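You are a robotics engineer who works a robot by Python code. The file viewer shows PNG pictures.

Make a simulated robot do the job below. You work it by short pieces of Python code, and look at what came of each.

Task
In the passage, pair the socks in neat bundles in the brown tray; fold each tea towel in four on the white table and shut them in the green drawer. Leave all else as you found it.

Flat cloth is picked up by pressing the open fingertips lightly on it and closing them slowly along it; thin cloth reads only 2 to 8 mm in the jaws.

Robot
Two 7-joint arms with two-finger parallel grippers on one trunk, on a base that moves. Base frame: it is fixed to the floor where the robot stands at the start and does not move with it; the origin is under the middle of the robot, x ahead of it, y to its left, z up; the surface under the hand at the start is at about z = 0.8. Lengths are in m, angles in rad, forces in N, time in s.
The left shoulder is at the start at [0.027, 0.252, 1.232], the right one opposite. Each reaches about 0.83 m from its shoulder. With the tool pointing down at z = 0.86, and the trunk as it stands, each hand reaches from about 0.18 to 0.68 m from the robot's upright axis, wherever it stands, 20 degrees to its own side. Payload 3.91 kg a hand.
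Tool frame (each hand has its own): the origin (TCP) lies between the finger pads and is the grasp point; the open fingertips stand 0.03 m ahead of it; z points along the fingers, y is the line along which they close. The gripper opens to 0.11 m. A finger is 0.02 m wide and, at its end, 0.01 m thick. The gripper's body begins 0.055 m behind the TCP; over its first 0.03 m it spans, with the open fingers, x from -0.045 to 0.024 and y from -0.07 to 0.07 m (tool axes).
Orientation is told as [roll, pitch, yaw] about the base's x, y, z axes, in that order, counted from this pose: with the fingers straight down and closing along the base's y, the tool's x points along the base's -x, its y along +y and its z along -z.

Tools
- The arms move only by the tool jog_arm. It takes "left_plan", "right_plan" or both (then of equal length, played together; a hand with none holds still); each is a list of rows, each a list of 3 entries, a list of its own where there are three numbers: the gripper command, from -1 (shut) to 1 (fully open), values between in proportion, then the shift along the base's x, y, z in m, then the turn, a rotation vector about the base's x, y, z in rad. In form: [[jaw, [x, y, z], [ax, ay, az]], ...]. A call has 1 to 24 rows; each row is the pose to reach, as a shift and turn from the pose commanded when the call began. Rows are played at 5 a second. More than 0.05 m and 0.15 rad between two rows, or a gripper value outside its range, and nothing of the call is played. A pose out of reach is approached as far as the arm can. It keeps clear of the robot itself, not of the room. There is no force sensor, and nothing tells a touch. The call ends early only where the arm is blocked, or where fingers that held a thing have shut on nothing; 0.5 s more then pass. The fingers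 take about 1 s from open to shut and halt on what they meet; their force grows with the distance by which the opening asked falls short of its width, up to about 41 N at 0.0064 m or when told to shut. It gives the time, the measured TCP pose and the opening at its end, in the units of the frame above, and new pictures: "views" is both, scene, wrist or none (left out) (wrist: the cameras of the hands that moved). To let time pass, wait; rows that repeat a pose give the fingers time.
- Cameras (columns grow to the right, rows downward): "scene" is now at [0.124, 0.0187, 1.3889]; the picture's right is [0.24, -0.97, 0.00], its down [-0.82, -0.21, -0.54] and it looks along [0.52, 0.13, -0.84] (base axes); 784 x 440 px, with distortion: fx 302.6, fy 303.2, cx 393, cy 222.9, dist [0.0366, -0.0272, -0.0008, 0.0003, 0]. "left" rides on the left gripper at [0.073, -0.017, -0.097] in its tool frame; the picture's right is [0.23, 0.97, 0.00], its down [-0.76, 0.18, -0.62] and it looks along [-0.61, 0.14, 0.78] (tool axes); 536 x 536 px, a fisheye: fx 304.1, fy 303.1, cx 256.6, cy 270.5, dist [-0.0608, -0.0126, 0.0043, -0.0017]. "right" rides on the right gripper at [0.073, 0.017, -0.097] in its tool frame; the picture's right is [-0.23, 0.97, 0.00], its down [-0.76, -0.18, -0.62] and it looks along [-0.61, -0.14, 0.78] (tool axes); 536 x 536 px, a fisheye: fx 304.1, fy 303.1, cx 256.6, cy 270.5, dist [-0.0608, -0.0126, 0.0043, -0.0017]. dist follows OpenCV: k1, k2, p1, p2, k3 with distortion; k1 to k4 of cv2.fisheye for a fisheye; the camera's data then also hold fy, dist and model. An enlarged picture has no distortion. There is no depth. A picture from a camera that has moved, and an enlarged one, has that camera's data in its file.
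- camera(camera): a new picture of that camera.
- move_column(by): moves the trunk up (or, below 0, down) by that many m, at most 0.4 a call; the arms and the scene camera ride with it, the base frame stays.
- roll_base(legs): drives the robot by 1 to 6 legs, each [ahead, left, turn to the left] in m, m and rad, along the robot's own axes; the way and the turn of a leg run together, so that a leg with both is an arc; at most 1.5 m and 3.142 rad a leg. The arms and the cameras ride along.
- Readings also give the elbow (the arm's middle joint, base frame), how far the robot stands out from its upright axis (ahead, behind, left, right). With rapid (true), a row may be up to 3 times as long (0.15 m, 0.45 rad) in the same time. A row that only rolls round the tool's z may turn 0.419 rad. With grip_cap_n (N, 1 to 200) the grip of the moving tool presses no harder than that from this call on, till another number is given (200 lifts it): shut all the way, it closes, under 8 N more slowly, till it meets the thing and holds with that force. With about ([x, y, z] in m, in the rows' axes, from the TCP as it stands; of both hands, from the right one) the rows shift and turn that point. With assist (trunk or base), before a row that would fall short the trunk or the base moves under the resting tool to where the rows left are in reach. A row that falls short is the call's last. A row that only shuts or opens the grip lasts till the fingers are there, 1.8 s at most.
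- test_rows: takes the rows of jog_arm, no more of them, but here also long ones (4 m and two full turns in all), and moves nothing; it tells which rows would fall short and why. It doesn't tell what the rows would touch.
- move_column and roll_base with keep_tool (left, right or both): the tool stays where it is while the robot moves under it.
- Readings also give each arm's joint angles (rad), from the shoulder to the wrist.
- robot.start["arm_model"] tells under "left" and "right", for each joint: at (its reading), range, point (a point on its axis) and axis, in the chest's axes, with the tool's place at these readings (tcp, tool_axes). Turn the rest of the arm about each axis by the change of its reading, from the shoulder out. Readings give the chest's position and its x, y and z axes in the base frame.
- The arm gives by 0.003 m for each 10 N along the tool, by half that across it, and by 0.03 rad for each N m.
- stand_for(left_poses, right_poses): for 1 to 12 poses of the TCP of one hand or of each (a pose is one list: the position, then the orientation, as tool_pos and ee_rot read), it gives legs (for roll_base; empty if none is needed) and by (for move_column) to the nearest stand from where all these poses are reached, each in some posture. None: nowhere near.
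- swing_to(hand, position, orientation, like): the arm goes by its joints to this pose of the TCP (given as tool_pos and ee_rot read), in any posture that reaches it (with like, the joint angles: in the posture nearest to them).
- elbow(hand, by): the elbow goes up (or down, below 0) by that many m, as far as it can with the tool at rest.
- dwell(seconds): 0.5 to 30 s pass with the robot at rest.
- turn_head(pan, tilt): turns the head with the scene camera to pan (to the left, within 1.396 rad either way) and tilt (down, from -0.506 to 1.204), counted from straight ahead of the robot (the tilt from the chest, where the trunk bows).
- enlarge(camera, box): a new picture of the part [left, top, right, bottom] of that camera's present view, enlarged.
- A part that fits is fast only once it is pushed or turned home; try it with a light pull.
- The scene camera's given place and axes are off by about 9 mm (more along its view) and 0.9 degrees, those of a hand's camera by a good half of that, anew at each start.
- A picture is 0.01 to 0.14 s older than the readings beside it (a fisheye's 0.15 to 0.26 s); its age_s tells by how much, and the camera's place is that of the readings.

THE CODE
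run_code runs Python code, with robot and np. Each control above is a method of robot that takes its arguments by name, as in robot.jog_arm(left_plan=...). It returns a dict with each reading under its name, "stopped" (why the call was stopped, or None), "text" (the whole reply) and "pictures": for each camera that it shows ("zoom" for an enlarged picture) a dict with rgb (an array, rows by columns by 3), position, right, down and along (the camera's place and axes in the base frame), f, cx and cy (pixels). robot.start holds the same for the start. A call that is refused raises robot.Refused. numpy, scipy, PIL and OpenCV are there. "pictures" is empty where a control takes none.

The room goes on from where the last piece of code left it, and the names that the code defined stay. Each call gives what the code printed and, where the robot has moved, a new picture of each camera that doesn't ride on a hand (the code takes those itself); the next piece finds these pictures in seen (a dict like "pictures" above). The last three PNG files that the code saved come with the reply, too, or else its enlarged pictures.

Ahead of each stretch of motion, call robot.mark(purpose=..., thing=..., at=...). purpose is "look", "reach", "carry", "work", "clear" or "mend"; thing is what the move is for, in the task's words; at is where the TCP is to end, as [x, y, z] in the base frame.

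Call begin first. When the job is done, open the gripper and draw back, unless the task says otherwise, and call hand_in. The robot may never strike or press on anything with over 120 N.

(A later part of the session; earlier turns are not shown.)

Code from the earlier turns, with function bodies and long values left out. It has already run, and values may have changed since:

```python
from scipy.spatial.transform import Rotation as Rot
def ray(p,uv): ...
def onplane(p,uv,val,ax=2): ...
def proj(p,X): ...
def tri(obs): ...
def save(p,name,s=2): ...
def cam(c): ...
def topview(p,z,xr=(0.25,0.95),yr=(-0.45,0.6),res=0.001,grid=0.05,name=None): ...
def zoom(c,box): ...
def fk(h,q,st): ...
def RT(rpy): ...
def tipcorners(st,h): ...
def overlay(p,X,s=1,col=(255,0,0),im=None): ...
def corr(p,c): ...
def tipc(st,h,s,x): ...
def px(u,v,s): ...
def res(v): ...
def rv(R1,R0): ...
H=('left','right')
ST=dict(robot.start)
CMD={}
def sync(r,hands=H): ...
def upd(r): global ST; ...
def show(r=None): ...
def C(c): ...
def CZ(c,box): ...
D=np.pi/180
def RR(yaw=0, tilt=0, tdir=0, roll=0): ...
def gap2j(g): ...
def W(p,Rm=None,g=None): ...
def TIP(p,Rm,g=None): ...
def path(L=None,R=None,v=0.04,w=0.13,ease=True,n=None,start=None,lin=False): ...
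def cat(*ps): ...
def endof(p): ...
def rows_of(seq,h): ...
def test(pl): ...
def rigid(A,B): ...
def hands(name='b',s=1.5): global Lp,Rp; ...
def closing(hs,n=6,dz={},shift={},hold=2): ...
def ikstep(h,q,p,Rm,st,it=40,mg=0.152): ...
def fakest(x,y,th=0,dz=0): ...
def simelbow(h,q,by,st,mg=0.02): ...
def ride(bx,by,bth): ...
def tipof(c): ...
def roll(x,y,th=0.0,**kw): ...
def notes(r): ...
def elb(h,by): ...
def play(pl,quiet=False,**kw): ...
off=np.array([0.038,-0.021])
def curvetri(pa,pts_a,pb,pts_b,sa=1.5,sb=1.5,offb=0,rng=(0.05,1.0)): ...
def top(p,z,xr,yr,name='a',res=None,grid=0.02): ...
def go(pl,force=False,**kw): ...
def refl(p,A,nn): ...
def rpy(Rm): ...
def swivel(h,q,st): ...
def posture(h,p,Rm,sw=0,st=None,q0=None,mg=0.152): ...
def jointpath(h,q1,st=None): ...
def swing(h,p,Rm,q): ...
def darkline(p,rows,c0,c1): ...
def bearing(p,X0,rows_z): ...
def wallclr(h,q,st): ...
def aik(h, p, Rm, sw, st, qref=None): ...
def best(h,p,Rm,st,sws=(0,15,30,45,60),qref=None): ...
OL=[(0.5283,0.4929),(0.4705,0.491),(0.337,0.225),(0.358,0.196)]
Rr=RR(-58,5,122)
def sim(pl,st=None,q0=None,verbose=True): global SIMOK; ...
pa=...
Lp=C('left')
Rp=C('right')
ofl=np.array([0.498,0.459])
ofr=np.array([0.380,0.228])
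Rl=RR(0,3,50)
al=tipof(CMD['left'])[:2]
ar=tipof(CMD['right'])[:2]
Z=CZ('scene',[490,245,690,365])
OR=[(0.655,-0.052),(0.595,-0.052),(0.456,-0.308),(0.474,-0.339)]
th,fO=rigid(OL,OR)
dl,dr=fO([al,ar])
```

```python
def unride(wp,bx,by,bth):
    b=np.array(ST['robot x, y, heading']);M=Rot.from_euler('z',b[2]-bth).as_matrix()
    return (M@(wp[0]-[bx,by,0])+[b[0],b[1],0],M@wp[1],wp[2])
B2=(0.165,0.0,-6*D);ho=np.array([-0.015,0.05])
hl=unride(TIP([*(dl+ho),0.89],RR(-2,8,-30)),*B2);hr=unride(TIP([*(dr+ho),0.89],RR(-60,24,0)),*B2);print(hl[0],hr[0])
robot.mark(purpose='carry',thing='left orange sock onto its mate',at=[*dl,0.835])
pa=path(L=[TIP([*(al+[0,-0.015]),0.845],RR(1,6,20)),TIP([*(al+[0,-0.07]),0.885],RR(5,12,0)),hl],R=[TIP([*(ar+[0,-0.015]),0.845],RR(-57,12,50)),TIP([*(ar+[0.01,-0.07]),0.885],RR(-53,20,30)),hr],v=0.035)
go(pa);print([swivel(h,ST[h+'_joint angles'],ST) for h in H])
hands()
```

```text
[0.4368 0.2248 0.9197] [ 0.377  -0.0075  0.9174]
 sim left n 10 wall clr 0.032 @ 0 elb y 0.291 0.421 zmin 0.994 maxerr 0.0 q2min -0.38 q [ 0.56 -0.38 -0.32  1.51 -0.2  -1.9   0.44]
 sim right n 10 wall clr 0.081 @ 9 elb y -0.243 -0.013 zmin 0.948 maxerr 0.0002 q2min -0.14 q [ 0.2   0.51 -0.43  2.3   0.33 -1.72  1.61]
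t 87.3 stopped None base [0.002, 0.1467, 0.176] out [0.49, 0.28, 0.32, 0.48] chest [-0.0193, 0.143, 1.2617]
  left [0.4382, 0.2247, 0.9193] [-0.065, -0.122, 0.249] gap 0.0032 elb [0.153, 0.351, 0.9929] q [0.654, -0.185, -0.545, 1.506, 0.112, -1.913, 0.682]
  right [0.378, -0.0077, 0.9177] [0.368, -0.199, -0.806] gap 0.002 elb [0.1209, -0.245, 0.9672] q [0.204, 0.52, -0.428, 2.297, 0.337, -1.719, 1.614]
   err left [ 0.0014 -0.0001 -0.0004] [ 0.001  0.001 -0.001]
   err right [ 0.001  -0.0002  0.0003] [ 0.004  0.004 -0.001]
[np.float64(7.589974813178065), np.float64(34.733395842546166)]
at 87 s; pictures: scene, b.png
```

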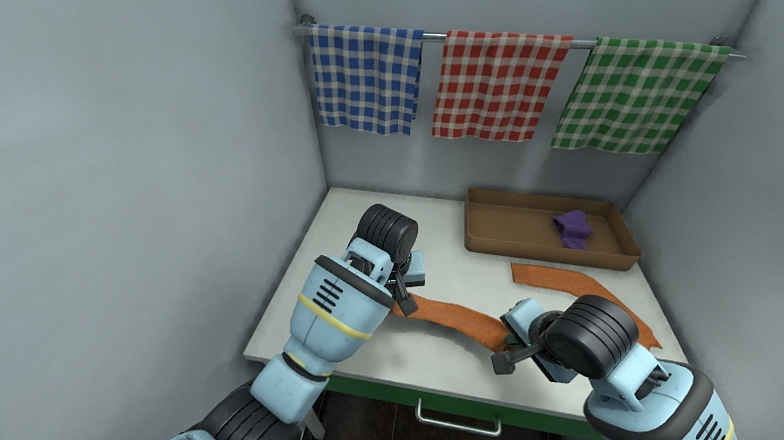

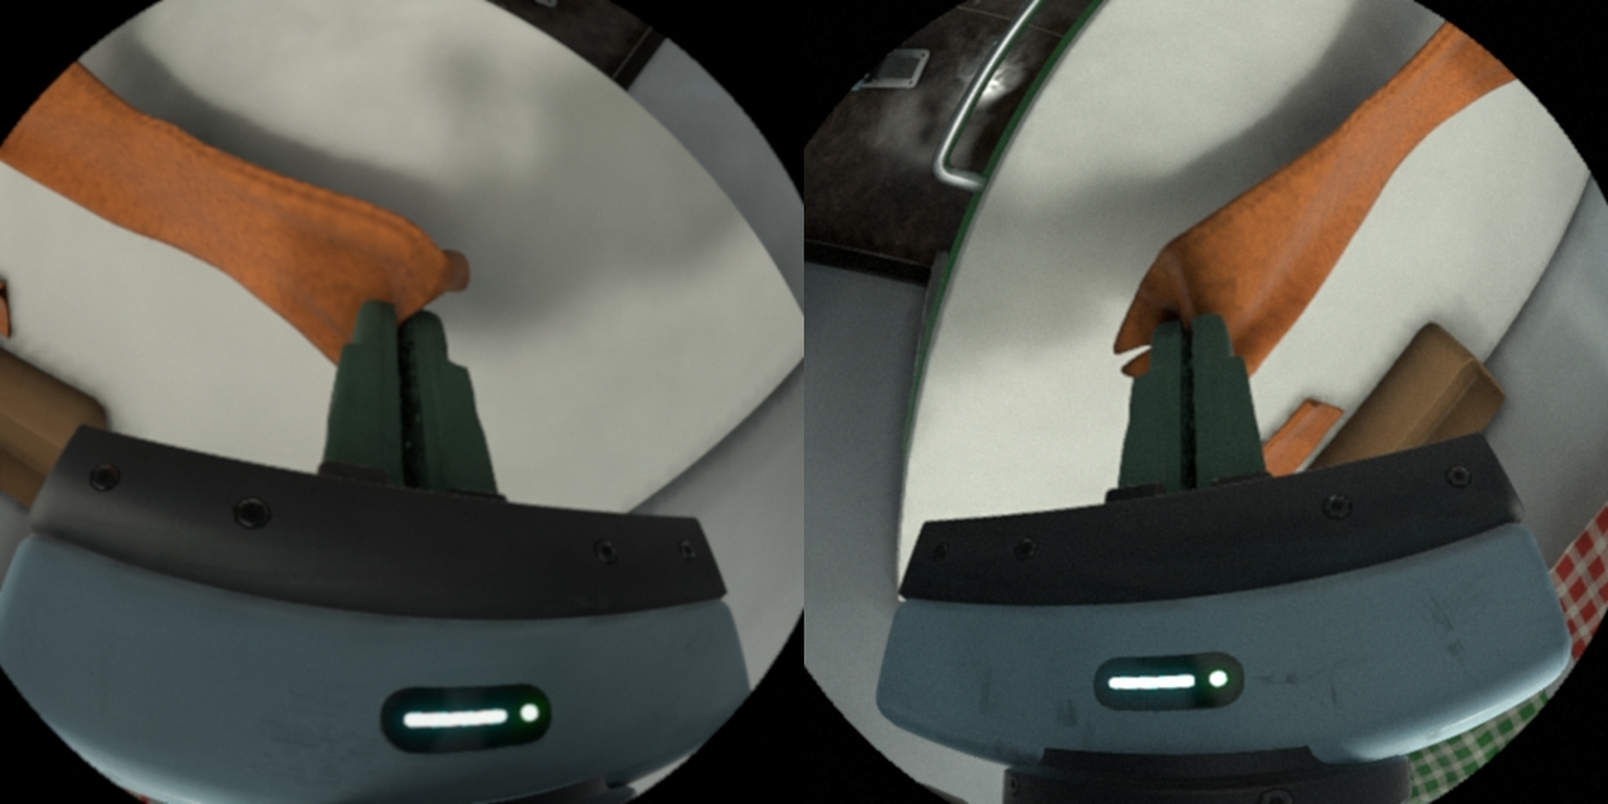

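```python
elb('right',-0.042);print(swivel('right',ST['right_joint angles'],ST))
s2=fakest(*B2);c=[wallclr(h,np.array(ST[h+'_joint angles']),s2) for h in H];print(c)
assert min(c)>0.025
roll(*B2)
n_h=np.array([0.87,-0.49]);off=0.02*n_h
pa=path(L=[TIP([*(dl+off),0.88],RR(-2,6,-30))],R=[TIP([*(dr+off),0.88],RR(-60,22,-8))],v=0.025)
sim(pa);test(pa)
```

```text
elbow right [0.07, -0.1511, 0.931] [0.086, 0.178, -0.192, 2.293, 0.119, -1.805, 1.237] out [0.49, 0.28, 0.32, 0.36]
11.379889597831946
[np.float64(0.22363102264626938), np.float64(0.01912491584391296)]
Traceback (most recent call last):
  File "code58", line 4, in <module>
    assert min(c)>0.025
           ^^^^^^^^^^^^
AssertionError
at 89 s; pictures: scene
```

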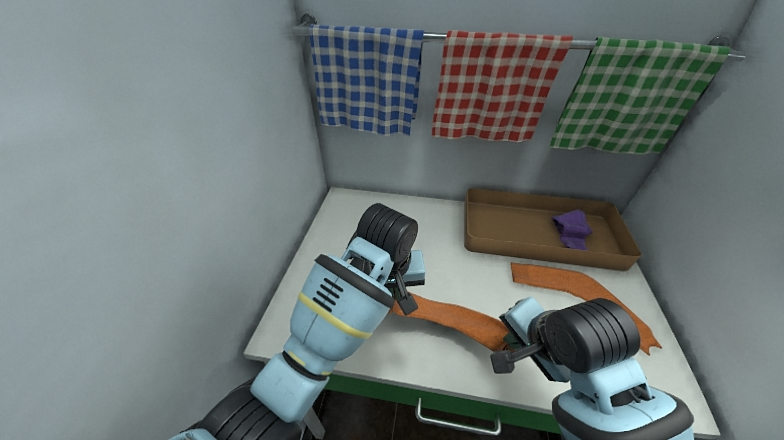

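```python
elb('right',-0.02);print(swivel('right',ST['right_joint angles'],ST))
B2=(0.165,0.015,-7*D)
s2=fakest(*B2);c=[wallclr(h,np.array(ST[h+'_joint angles']),s2) for h in H];print(c)
assert min(c)>0.025
roll(*B2)
n_h=np.array([0.87,-0.49]);off=0.02*n_h
pa=path(L=[TIP([*(dl+off),0.88],RR(-2,6,-30))],R=[TIP([*(dr+off),0.88],RR(-60,22,-12))],v=0.025)
sim(pa);test(pa)
```

```text
elbow right [0.0699, -0.152, 0.931] [0.086, 0.182, -0.195, 2.292, 0.12, -1.805, 1.239] out [0.49, 0.28, 0.32, 0.36]
11.609471731826389
[np.float64(0.20945863791265762), np.float64(0.03303350732939775)]
t 93.0 stopped None base [0.1542, 0.0091, -0.129] out [0.48, 0.28, 0.31, 0.36] chest [0.1396, 0.0119, 1.2617]
  left [0.6002, -0.0477, 0.9195] [-0.064, -0.122, -0.052] gap 0.0032 elb [0.379, 0.1729, 0.9959] q [0.691, -0.133, -0.611, 1.508, 0.202, -1.904, 0.757]
  right [0.4731, -0.2513, 0.917] [0.372, -0.206, -1.107] gap 0.002 elb [0.1358, -0.298, 0.93] q [0.086, 0.185, -0.195, 2.299, 0.124, -1.798, 1.234]
 sim left n 4 wall clr 0.216 @ 0 elb y 0.137 0.186 zmin 1.012 maxerr 0.0 q2min -0.22 q [ 0.92 -0.22 -0.73  1.09  0.35 -1.72  0.86]
 sim right n 4 wall clr -0.004 @ 3 elb y -0.328 -0.303 zmin 0.932 maxerr 0.0 q2min 0.2 q [ 0.22  0.26 -0.13  2.11  0.18 -1.78  1.15]
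 test: every row is in reach
at 93 s; pictures: scene
```

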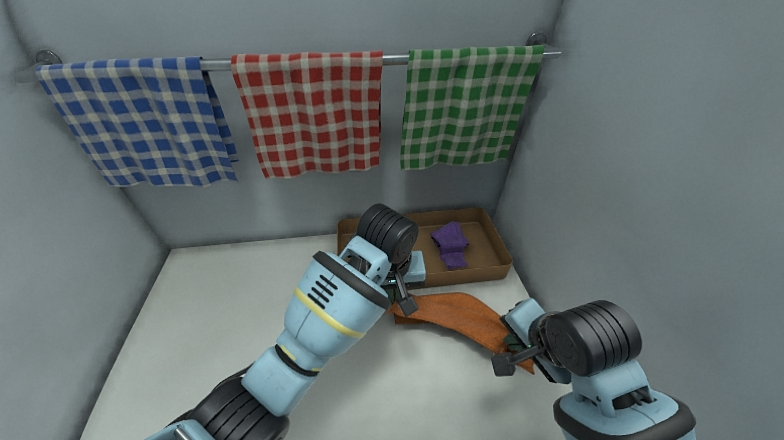

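```python
p0,R0_=CMD['right']
q1,e,m=aik('right',p0,R0_,-3,ST,ST['right_joint angles']);print(q1,e,m);jointpath('right',q1)
Rr=RR(-60,9,-5)
pb=path(L=[TIP([*(dl+off*0.8),0.85],RR(-2,4,-30)),TIP([*dl,0.83],RR(-2,3,0)),TIP([*dl,0.807],RR(-2,2,0))],R=[TIP([*(dr+off*0.8),0.85],RR(-60,17,-10)),TIP([*dr,0.83],RR(-60,12,-8)),TIP([*dr,0.807],Rr)],v=0.015,start=endof(pa))
sim(cat(pa,pb),q0={'left':ST['left_joint angles'],'right':q1})
if SIMOK:
    swing('right',p0,R0_,q1)
    pa=path(L=[TIP([*(dl+off),0.88],RR(-2,6,-30))],R=[TIP([*(dr+off),0.88],RR(-60,22,-12))],v=0.025)
    go(pa);hands();Z=CZ('scene',[390,260,620,400]);save(Z,'a',1.5)
```

```text
[ 0.0555 -0.0398 -0.0705  2.2989 -0.0234 -1.8092  0.9859] 4.495851735905268e-16 0.1979313990786724
 jp tip min [ 0.4854 -0.2515  0.8896] max [ 0.4876 -0.2511  0.8914] elb y -0.298 -0.226
 sim left n 11 wall clr 0.216 @ 0 elb y 0.133 0.186 zmin 1.012 maxerr 0.0002 q2min -0.23 q [ 0.87 -0.23 -0.77  0.92  0.33 -1.6   0.84]
 sim right n 11 wall clr 0.022 @ 5 elb y -0.263 -0.233 zmin 0.926 maxerr 0.0001 q2min -0.02 q [ 0.21  0.03  0.01  1.89  0.04 -1.82  0.92]
t 94.2 stopped None base [0.1543, 0.009, -0.129] out [0.49, 0.28, 0.31, 0.31] chest [0.1404, 0.0112, 1.2614]
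  left [0.6006, -0.0482, 0.9195] [-0.064, -0.122, -0.052] gap 0.0032 elb [0.379, 0.1731, 0.9949] q [0.693, -0.133, -0.611, 1.51, 0.202, -1.904, 0.757]
  right [0.4736, -0.2514, 0.9172] [0.37, -0.206, -1.107] gap 0.002 elb [0.1369, -0.223, 0.9249] q [0.058, -0.052, -0.066, 2.3, -0.033, -1.813, 0.972]
 sim left n 4 wall clr 0.216 @ 0 elb y 0.137 0.186 zmin 1.011 maxerr 0.0 q2min -0.22 q [ 0.92 -0.22 -0.73  1.09  0.35 -1.72  0.86]
 sim right n 4 wall clr 0.023 @ 3 elb y -0.26 -0.229 zmin 0.925 maxerr 0.0 q2min -0.04 q [ 0.21  0.03  0.02  2.11  0.01 -1.81  0.91]
t 95.8 stopped None base [0.1543, 0.009, -0.129] out [0.53, 0.28, 0.32, 0.32] chest [0.1403, 0.0114, 1.2616]
  left [0.6384, -0.1061, 0.9097] [-0.047, -0.093, -0.038] gap 0.0032 elb [0.4169, 0.1301, 1.0482] q [0.902, -0.244, -0.679, 1.086, 0.284, -1.731, 0.822]
  right [0.5165, -0.3093, 0.9079] [0.29, -0.255, -1.082] gap 0.002 elb [0.1821, -0.2601, 0.9299] q [0.206, 0.035, 0.016, 2.112, 0.007, -1.808, 0.906]
   err left [ 0.0007 -0.0005 -0.0001] [ 0.002 -0.001 -0.005]
   err right [0.0003 0.0001 0.0001] [-0.002  0.001  0.002]
at 97 s; pictures: scene, b.png, a.png
```

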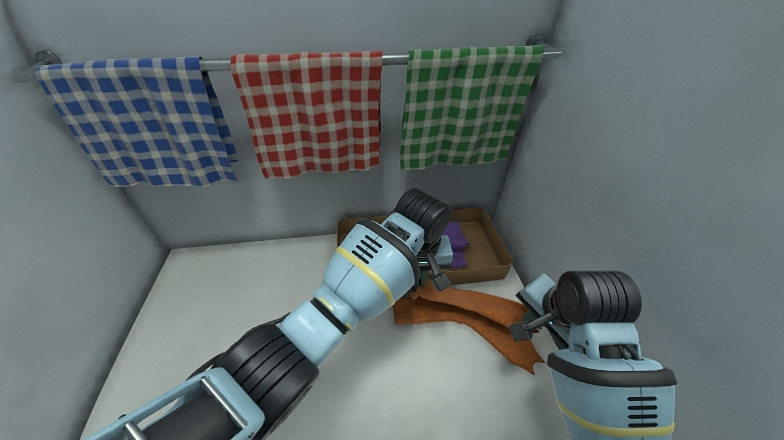

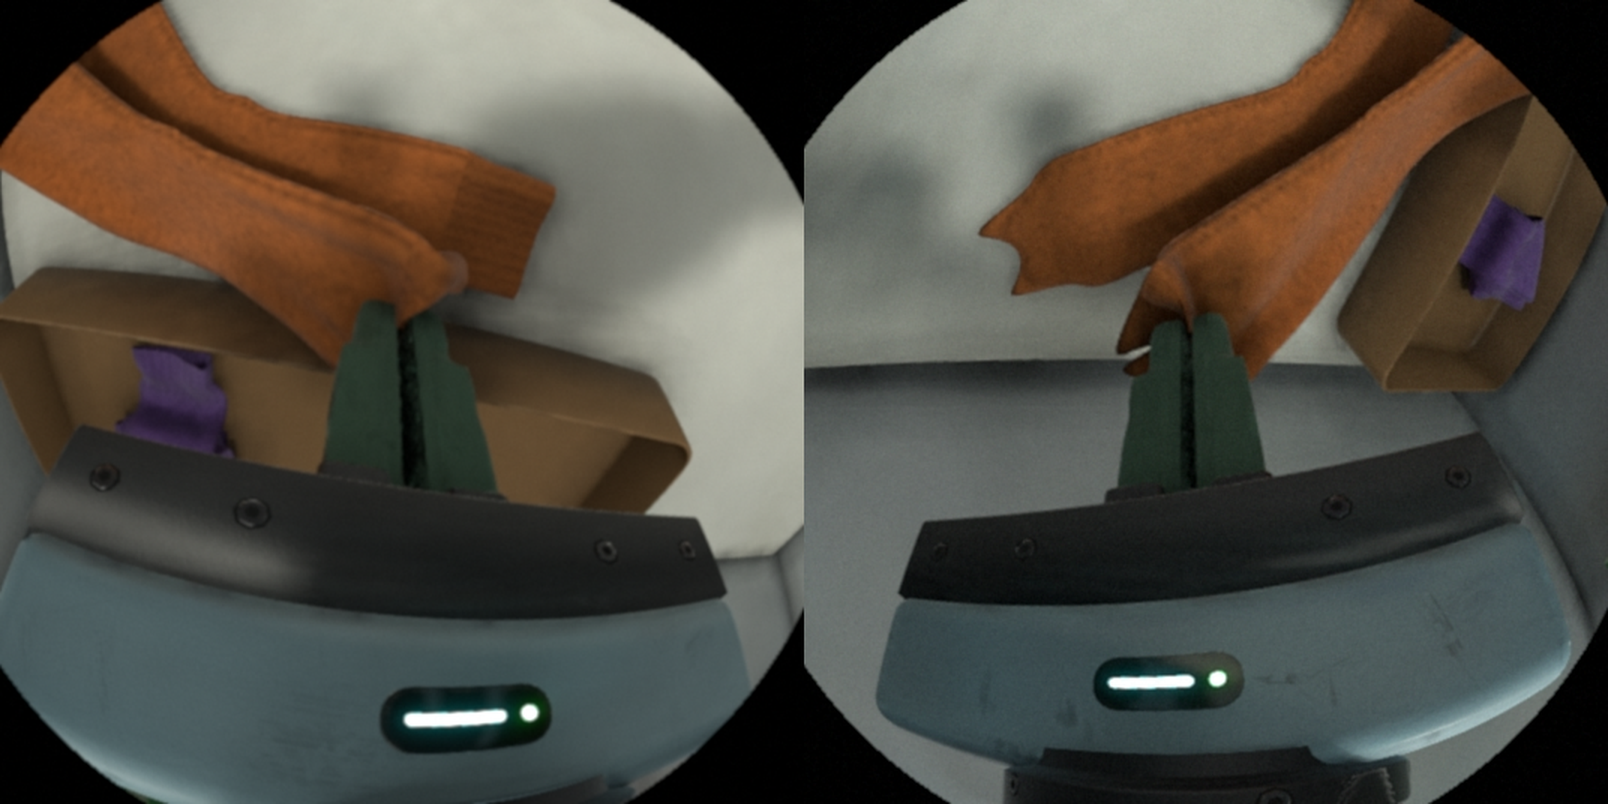

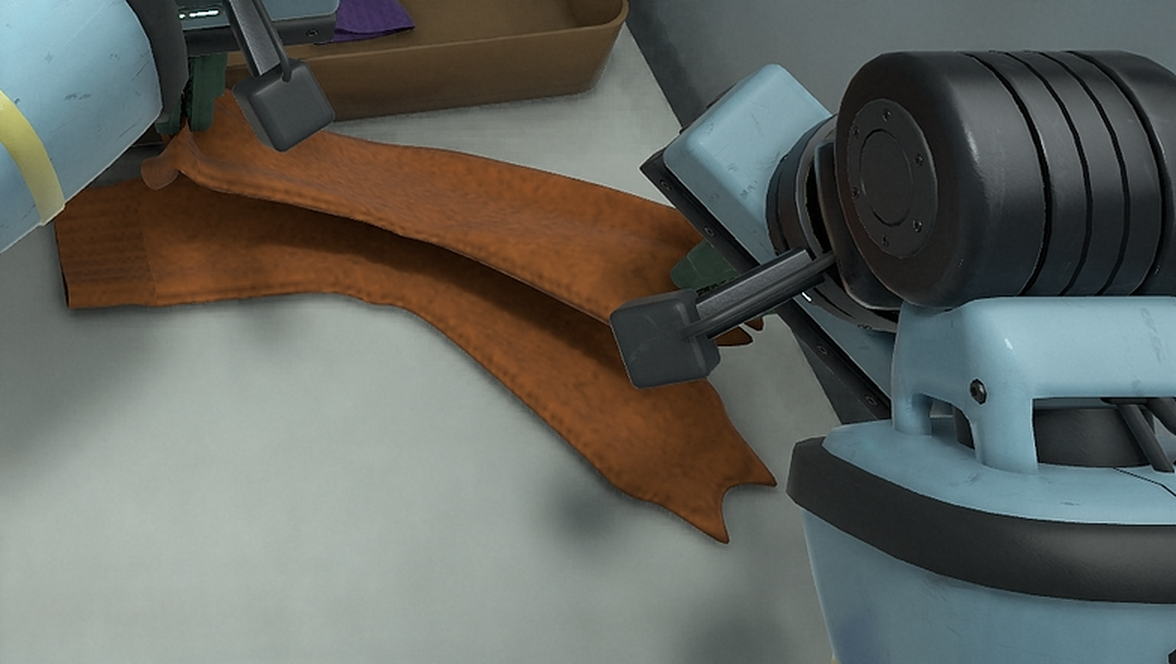

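```python
Rl=RR(-2,2,0);Rr=RR(-60,8,-20)
pb=path(L=[TIP([*(dl+off*0.9),0.85],RR(-2,4,-30)),TIP([*(dl+[0,0.002]),0.83],RR(-2,3,0)),TIP([*dl,0.808],Rl)],R=[TIP([*(dr+off*0.9),0.85],RR(-60,17,-12)),TIP([*(dr+[-0.002,-0.001]),0.83],RR(-60,12,-15)),TIP([*dr,0.807],Rr)],v=0.015)
go(pb)
Za=CZ('left',[140,100,420,330]);Zb=CZ('right',[100,120,380,350]);save(np.hstack([Za['rgb'],Zb['rgb']]),'b',1.5);Z=CZ('scene',[380,260,610,400]);save(Z,'a',1.5)
```

```text
sim left n 7 wall clr 0.216 @ 0 elb y 0.128 0.135 zmin 1.034 maxerr 0.0001 q2min -0.25 q [ 0.86 -0.25 -0.73  0.93  0.29 -1.61  0.82]
 sim right n 7 wall clr 0.022 @ 1 elb y -0.26 -0.256 zmin 0.93 maxerr 0.0001 q2min 0.02 q [ 0.23  0.02 -0.    1.88 -0.01 -1.84  0.92]
t 98.8 stopped None base [0.1543, 0.009, -0.129] out [0.52, 0.28, 0.32, 0.31] chest [0.1397, 0.0116, 1.2619]
  left [0.6224, -0.0977, 0.8375] [0.002, -0.034, -0.035] gap 0.0032 elb [0.4099, 0.132, 1.0401] q [0.873, -0.236, -0.764, 0.916, 0.328, -1.599, 0.838]
  right [0.506, -0.3002, 0.837] [0.089, -0.104, -1.053] gap 0.002 elb [0.1899, -0.2551, 0.931] q [0.227, 0.017, -0.002, 1.874, -0.012, -1.841, 0.915]
   err left [ 0.0004 -0.0003 -0.0005] [ 0.001  0.001 -0.   ]
   err right [0.0001 0.0003 0.0003] [ 0.002  0.002 -0.001]
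at 99 s; pictures: scene, b.png, a.png
```

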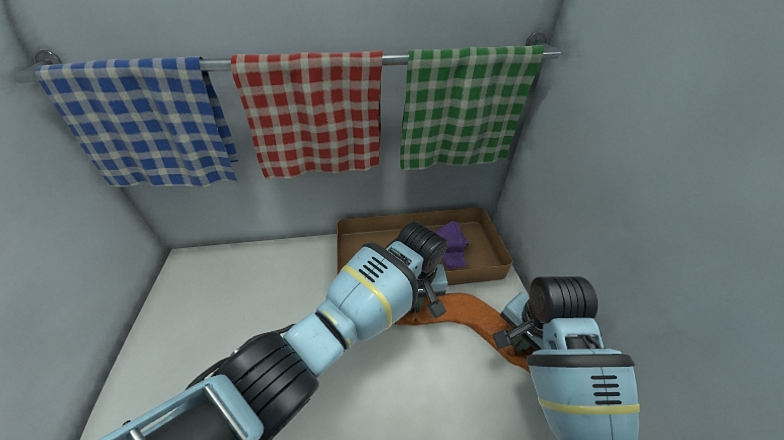

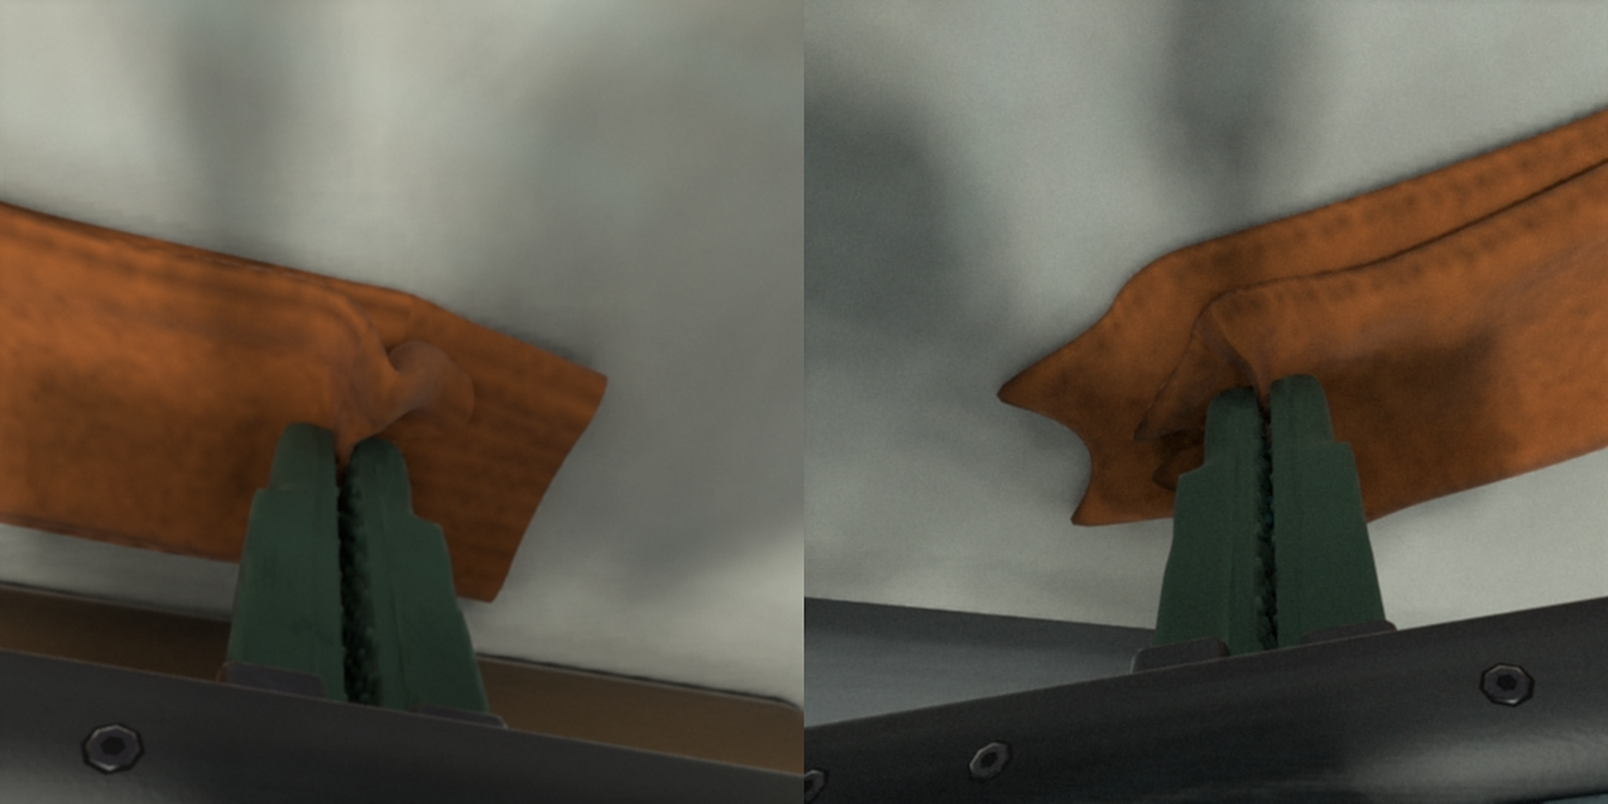

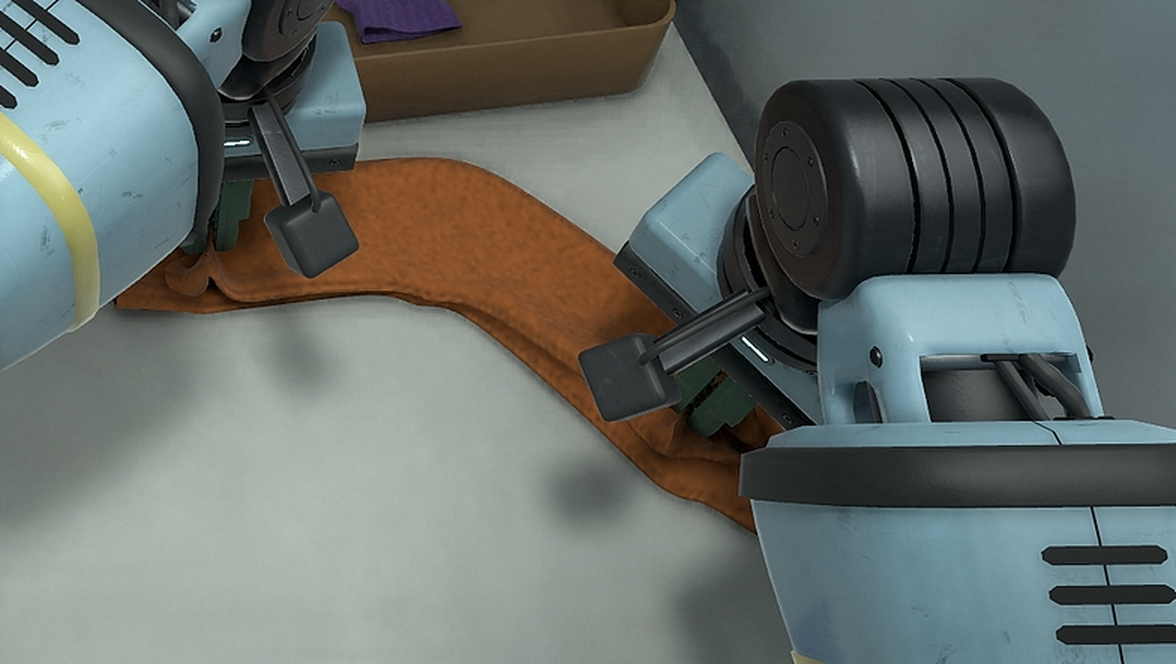

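```python
Rr=RR(-60,8,-40);Rl=RR(-2,1,-2);ul=np.array([0.035,1.0]);ur=np.array([-0.866,-0.5])
robot.mark(purpose='clear',thing='orange socks',at=[0.6,0.0,0.9])
p0=path(L=[TIP([*dl,0.8045],Rl)],R=[TIP([*dr,0.8035],Rr)],n=1)
p1=path(L=[TIP([*(dl+0.015*ul),0.8045],Rl,0.033)],R=[TIP([*(dr+0.014*ur),0.8035],Rr,0.031)],n=5,ease=False,start=endof(p0))
go(cat(p0,p1))
Za=CZ('left',[140,100,420,330]);Zb=CZ('right',[100,120,380,350]);save(np.hstack([Za['rgb'],Zb['rgb']]),'b',1.5)
```

```text
sim left n 6 wall clr 0.216 @ 0 elb y 0.13 0.144 zmin 1.034 maxerr 0.0001 q2min -0.24 q [ 0.85 -0.2  -0.75  0.96  0.34 -1.62  0.82]
 sim right n 6 wall clr 0.027 @ 5 elb y -0.258 -0.255 zmin 0.93 maxerr 0.0 q2min 0.02 q [ 0.2   0.03 -0.02  1.89 -0.04 -1.85  0.92]
t 100.9 stopped None base [0.1543, 0.009, -0.129] out [0.52, 0.28, 0.32, 0.31] chest [0.1398, 0.0118, 1.2619]
  left [0.6229, -0.0835, 0.8348] [-0.004, -0.019, -0.033] gap 0.0331 elb [0.41, 0.143, 1.0333] q [0.852, -0.201, -0.752, 0.963, 0.34, -1.618, 0.824]
  right [0.4959, -0.3048, 0.836] [0.047, -0.129, -1.047] gap 0.0302 elb [0.184, -0.2581, 0.9299] q [0.211, 0.031, -0.019, 1.892, -0.044, -1.862, 0.916]
   err left [-0.0001 -0.0011  0.0003] [-0.004 -0.001  0.002]
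   err right [0.0014 0.0014 0.0028] [0.001 0.002 0.003]
at 101 s; pictures: scene, b.png
```

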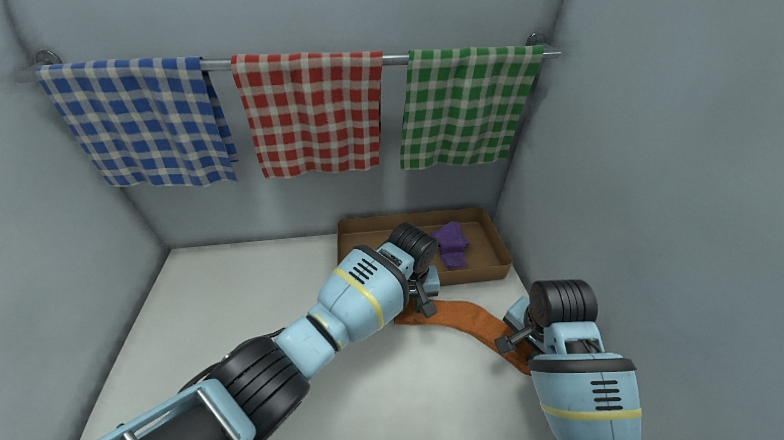

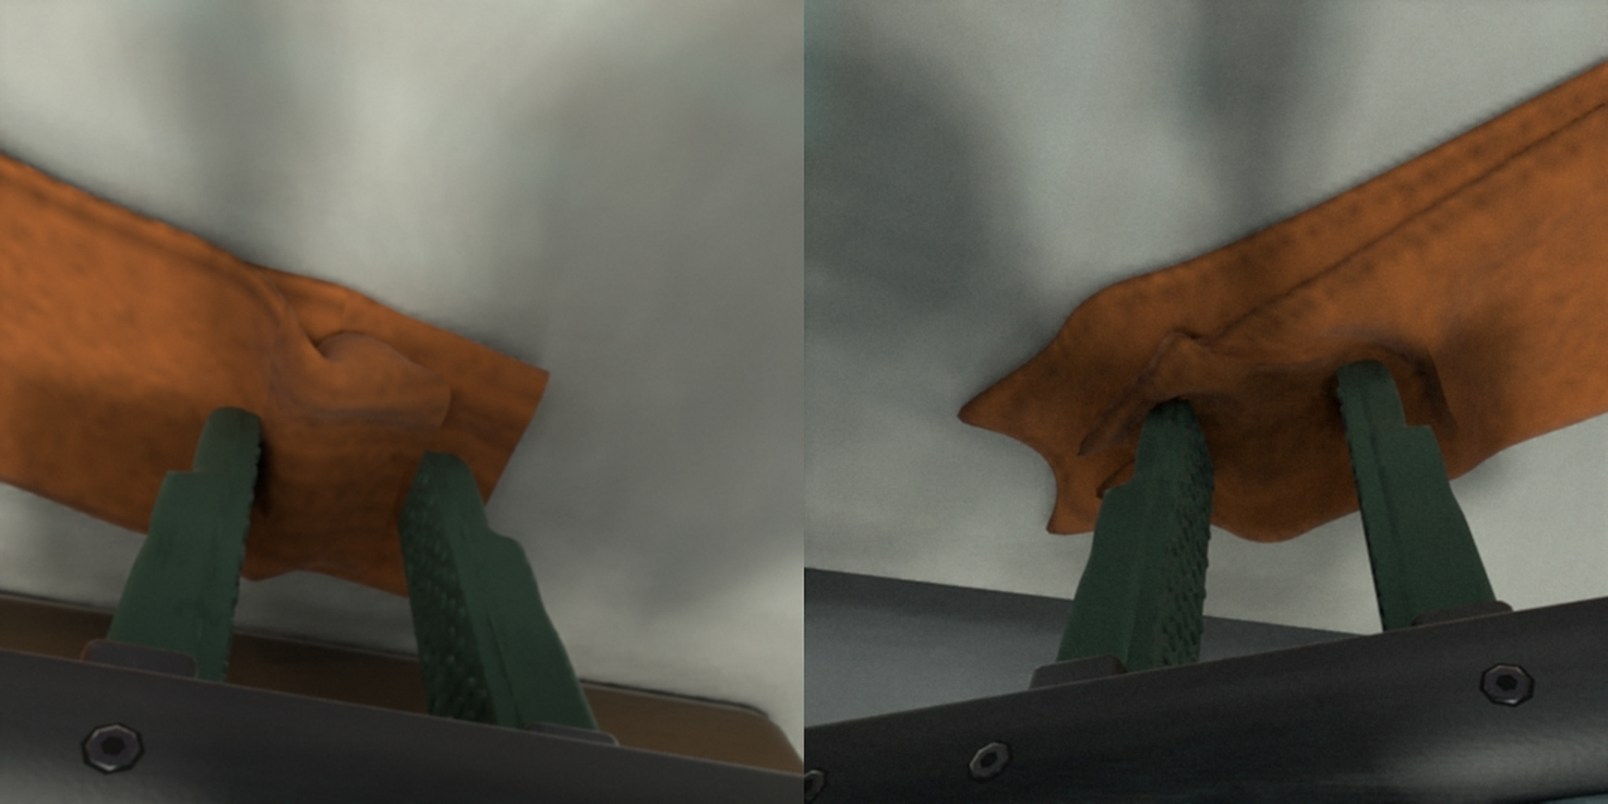

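```python
tl0=tipof(CMD['left']);tr0=tipof(CMD['right'])
pa=path(L=[TIP(tl0+[0,0.002,0.035],RR(-2,3,-10)),TIP([0.60,0.0,0.875],RR(-2,12,-10)),TIP([0.61,0.14,0.89],RR(0,20,0))],R=[TIP(tr0+[0,0,0.02],RR(-60,11,-30),0.036),TIP(tr0+[0,0.002,0.035],RR(-60,14,-22),0.04),TIP(tr0+[0,0.003,0.04],RR(-60,15,-20),0.04)])
go(pa)
Z=CZ('scene',[380,260,610,400]);top(Z,0.806,(0.43,0.70),(-0.38,-0.02),'a');Rp=C('right');top(Rp,0.805,(0.43,0.56),(-0.37,-0.23),'b',res=0.0002,grid=0.01)
```

```text
sim left n 8 wall clr 0.096 @ 7 elb y 0.15 0.367 zmin 0.984 maxerr 0.0001 q2min -0.18 q [ 0.55  0.45 -0.65  2.    0.38 -1.79  0.87]
 sim right n 8 wall clr 0.027 @ 0 elb y -0.234 -0.23 zmin 0.928 maxerr 0.0001 q2min -0.05 q [ 0.16 -0.05  0.05  2.07 -0.1  -1.84  0.82]
t 103.2 stopped None base [0.1543, 0.009, -0.129] out [0.45, 0.28, 0.44, 0.31] chest [0.1404, 0.0112, 1.2615]
  left [0.5999, 0.1399, 0.9188] [0.0, -0.348, 0.0] gap 0.0329 elb [0.349, 0.357, 0.981] q [0.52, 0.41, -0.599, 2.0, 0.34, -1.813, 0.822]
  right [0.4905, -0.3032, 0.8726] [0.169, -0.199, -1.066] gap 0.0398 elb [0.1658, -0.2552, 0.927] q [0.157, 0.026, -0.005, 2.068, -0.033, -1.845, 0.913]
   err left [ 0.0002 -0.0001  0.0006] [-0.     0.001 -0.   ]
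   err right [0.0001 0.0001 0.0001] [-0.     0.002 -0.002]
at 103 s; pictures: scene, a.png, b.png
```

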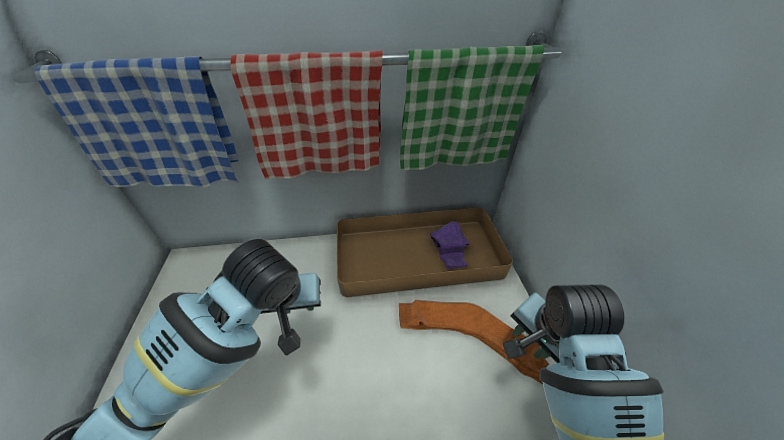

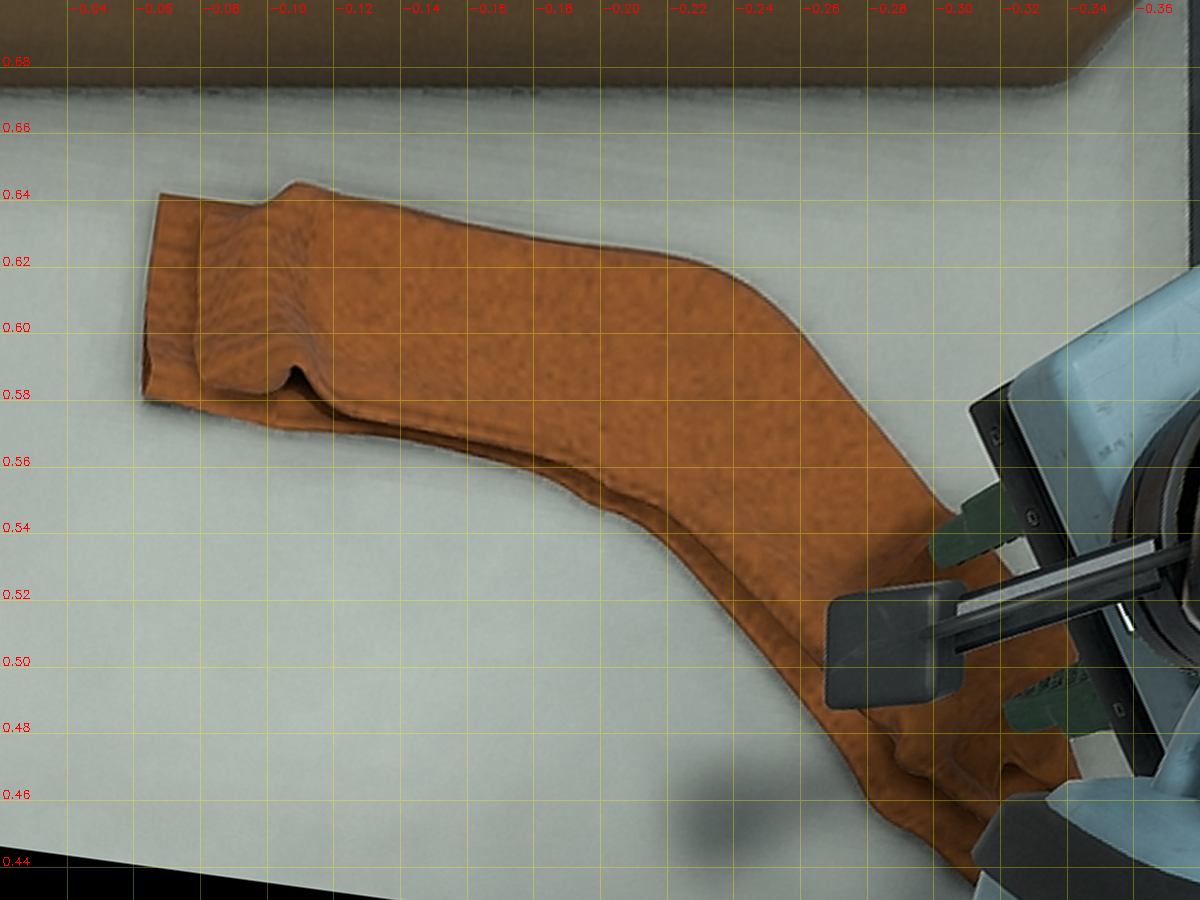

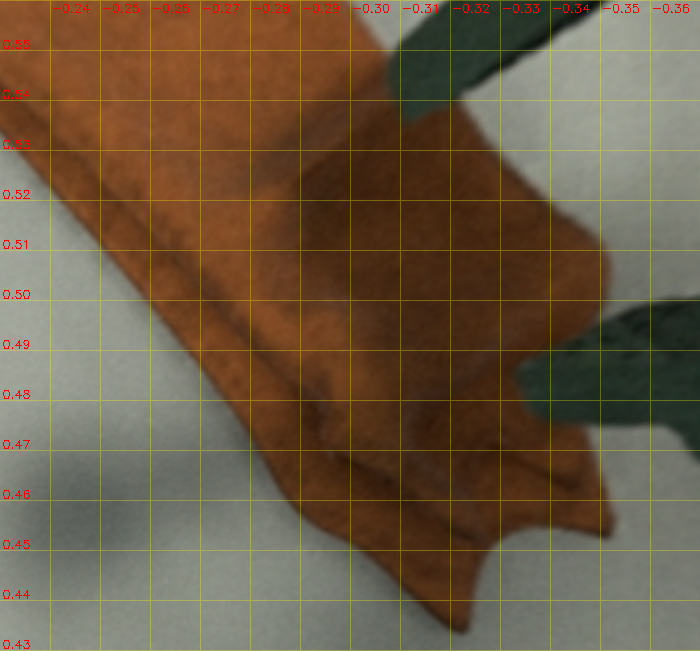

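```python
u=np.array([0.78,0.625]);gt=np.array([0.478,-0.3125]);Rt_=RR(-51,8,-35)
robot.mark(purpose='reach',thing='orange socks',at=[*gt,0.832])
go(path(R=[TIP([*gt,0.822],Rt_,0.037),TIP([*gt,0.8025],Rt_)],v=0.018))
Zb=CZ('right',[100,120,380,350]);save(Zb,'b',1.5)
```

```text
sim right n 4 wall clr 0.018 @ 2 elb y -0.207 -0.172 zmin 0.93 maxerr 0.0007 q2min -0.25 q [ 0.17 -0.24  0.22  1.96 -0.29 -1.8   0.44]
t 104.3 stopped None base [0.1543, 0.009, -0.129] out [0.45, 0.28, 0.44, 0.33] chest [0.1398, 0.0118, 1.2615]
  left [0.6, 0.1396, 0.9188] [-0.002, -0.349, 0.0] gap 0.0329 elb [0.349, 0.3559, 0.9811] q [0.52, 0.41, -0.599, 1.997, 0.339, -1.812, 0.822]
  right [0.4752, -0.3099, 0.8351] [0.035, -0.136, -0.892] gap 0.0367 elb [0.161, -0.273, 0.9279] q [0.15, 0.084, -0.031, 1.96, 0.012, -1.862, 0.799]
   err right [0.0006 0.0002 0.0029] [-0.004  0.002  0.   ]
at 104 s; pictures: scene, b.png
```

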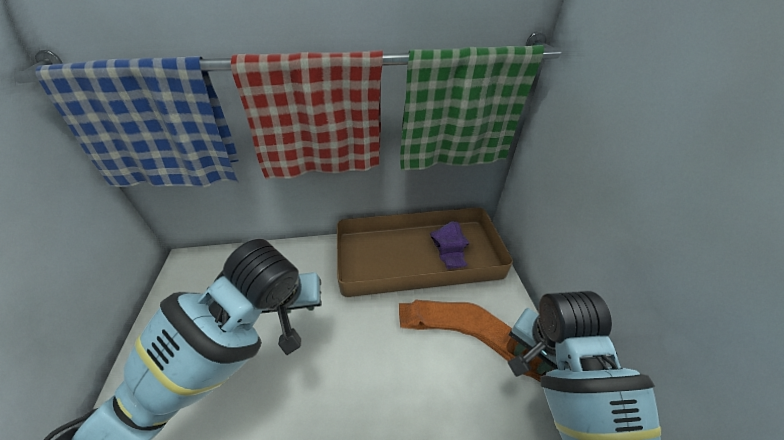

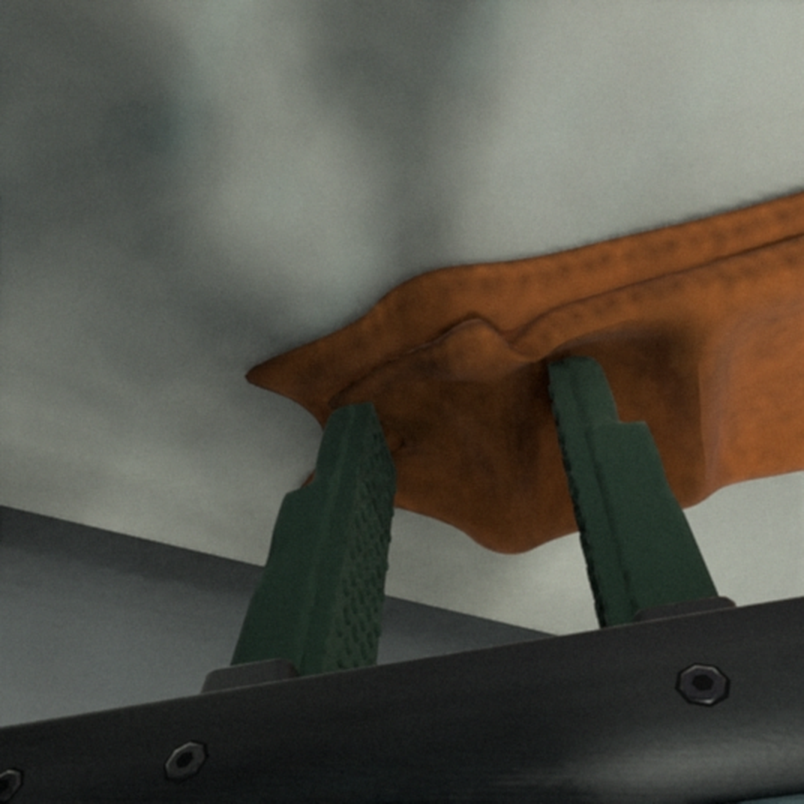

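```python
play(closing(['right'],n=6,shift={'right':[*(0.016*u),0]}))
Zb=CZ('right',[100,120,380,350]);save(Zb,'c',1.0)
assert ST['right_finger_gap']>0.0045
anc=tipof(CMD['right'])[:2];hl_=np.array([0.584,-0.218]);ul=np.array([0.19,0.98]);tg=hl_+0.122*ul
robot.mark(purpose='work',thing='orange socks: fold toes onto cuffs',at=[*tg,0.85])
wp=[TIP([*(anc+0.012*u),0.84],RR(-49,14,-15)),TIP([*(anc+0.055*u),0.89],RR(-42,22,-5)),TIP([*hl_,0.917],RR(-31,24,-10)),TIP([*(hl_+0.065*ul),0.893],RR(-18,22,-30)),TIP([*(hl_+0.108*ul),0.85],RR(-12,20,-50)),TIP([*tg,0.822],RR(-11,20,-65))]
go(path(R=wp,v=0.027))
Zb=CZ('right',[40,60,500,400]);save(Zb,'b',1.3);Z=CZ('scene',[360,250,560,380]);save(Z,'a',1.3)
```

```text
t 106.0 stopped None base [0.1543, 0.009, -0.129] out [0.45, 0.28, 0.44, 0.32] chest [0.1399, 0.0115, 1.2614]
  left [0.5997, 0.1395, 0.9183] [0.0, -0.349, 0.0] gap 0.0329 elb [0.3488, 0.3559, 0.9799] q [0.52, 0.41, -0.599, 1.997, 0.339, -1.812, 0.822]
  right [0.487, -0.301, 0.835] [0.039, -0.136, -0.89] gap 0.0061 elb [0.1719, -0.2681, 0.9289] q [0.18, 0.066, -0.051, 1.929, -0.003, -1.857, 0.808]
   err right [-0.0001 -0.0009  0.0028] [-0.001 -0.001  0.003]
 sim right n 14 wall clr -0.02 @ 8 elb y -0.344 -0.254 zmin 0.928 maxerr 0.0001 q2min 0.03 q [ 0.87  0.03 -1.07  1.3   0.33 -1.81  1.01]
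Traceback (most recent call last):
  File "code65", line 8, in <module>
    go(path(R=wp,v=0.027))
    ~~^^^^^^^^^^^^^^^^^^^^
  File "code36", line 21, in go
    if not ok and not force: raise RuntimeError('not played')
                             ^^^^^^^^^^^^^^^^^^^^^^^^^^^^^^^^
RuntimeError: not played
at 106 s; pictures: scene, c.png
```

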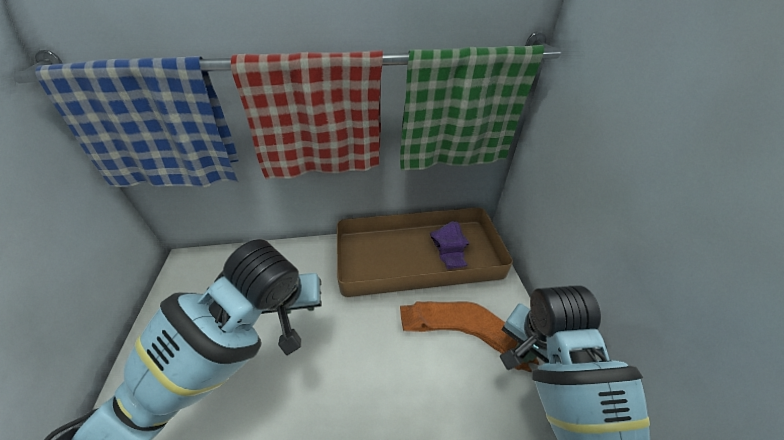

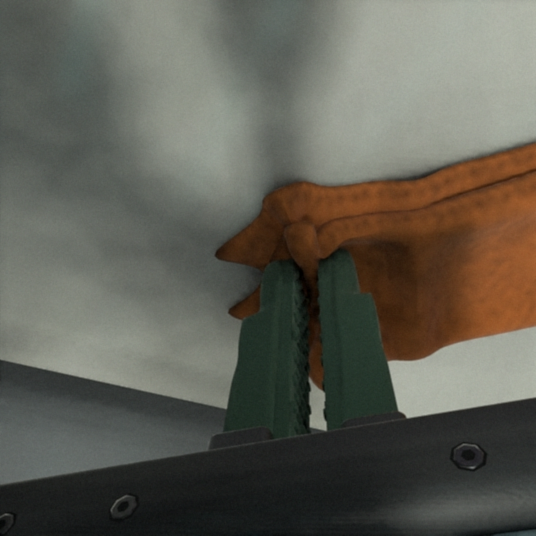

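```python
hl_=np.array([0.582,-0.218]);ul=np.array([0.17,0.985]);tg=hl_+0.122*ul
wp=[TIP([*(anc+0.012*u),0.84],RR(-49,18,-10)),TIP([*(anc+0.055*u),0.89],RR(-42,29,0)),TIP([*hl_,0.917],RR(-31,33,0)),TIP([*(hl_+0.065*ul),0.893],RR(-18,30,-10)),TIP([*(hl_+0.108*ul),0.85],RR(-12,24,-22)),TIP([*tg,0.822],RR(-10,21,-35))]
go(path(R=wp,v=0.027))
Zb=CZ('right',[40,60,500,400]);save(Zb,'b',1.3);Z=CZ('scene',[360,250,560,380]);save(Z,'a',1.3)
```

```text
sim right n 14 wall clr 0.029 @ 0 elb y -0.267 -0.201 zmin 0.927 maxerr 0.0 q2min -0.13 q [ 0.5  -0.13 -0.62  1.51 -0.22 -1.71  0.62]
t 109.3 stopped None base [0.1543, 0.009, -0.129] out [0.47, 0.28, 0.44, 0.31] chest [0.1401, 0.0112, 1.2616]
  left [0.6001, 0.139, 0.9184] [0.0, -0.349, 0.0] gap 0.0329 elb [0.3488, 0.3559, 0.9799] q [0.52, 0.41, -0.599, 1.997, 0.339, -1.812, 0.822]
  right [0.5942, -0.0914, 0.8505] [-0.164, -0.331, -0.15] gap 0.0041 elb [0.2751, -0.1989, 0.9621] q [0.496, -0.133, -0.611, 1.506, -0.225, -1.712, 0.621]
   err right [0.0003 0.0003 0.0005] [-0.003  0.    -0.003]
at 110 s; pictures: scene, b.png, a.png
```

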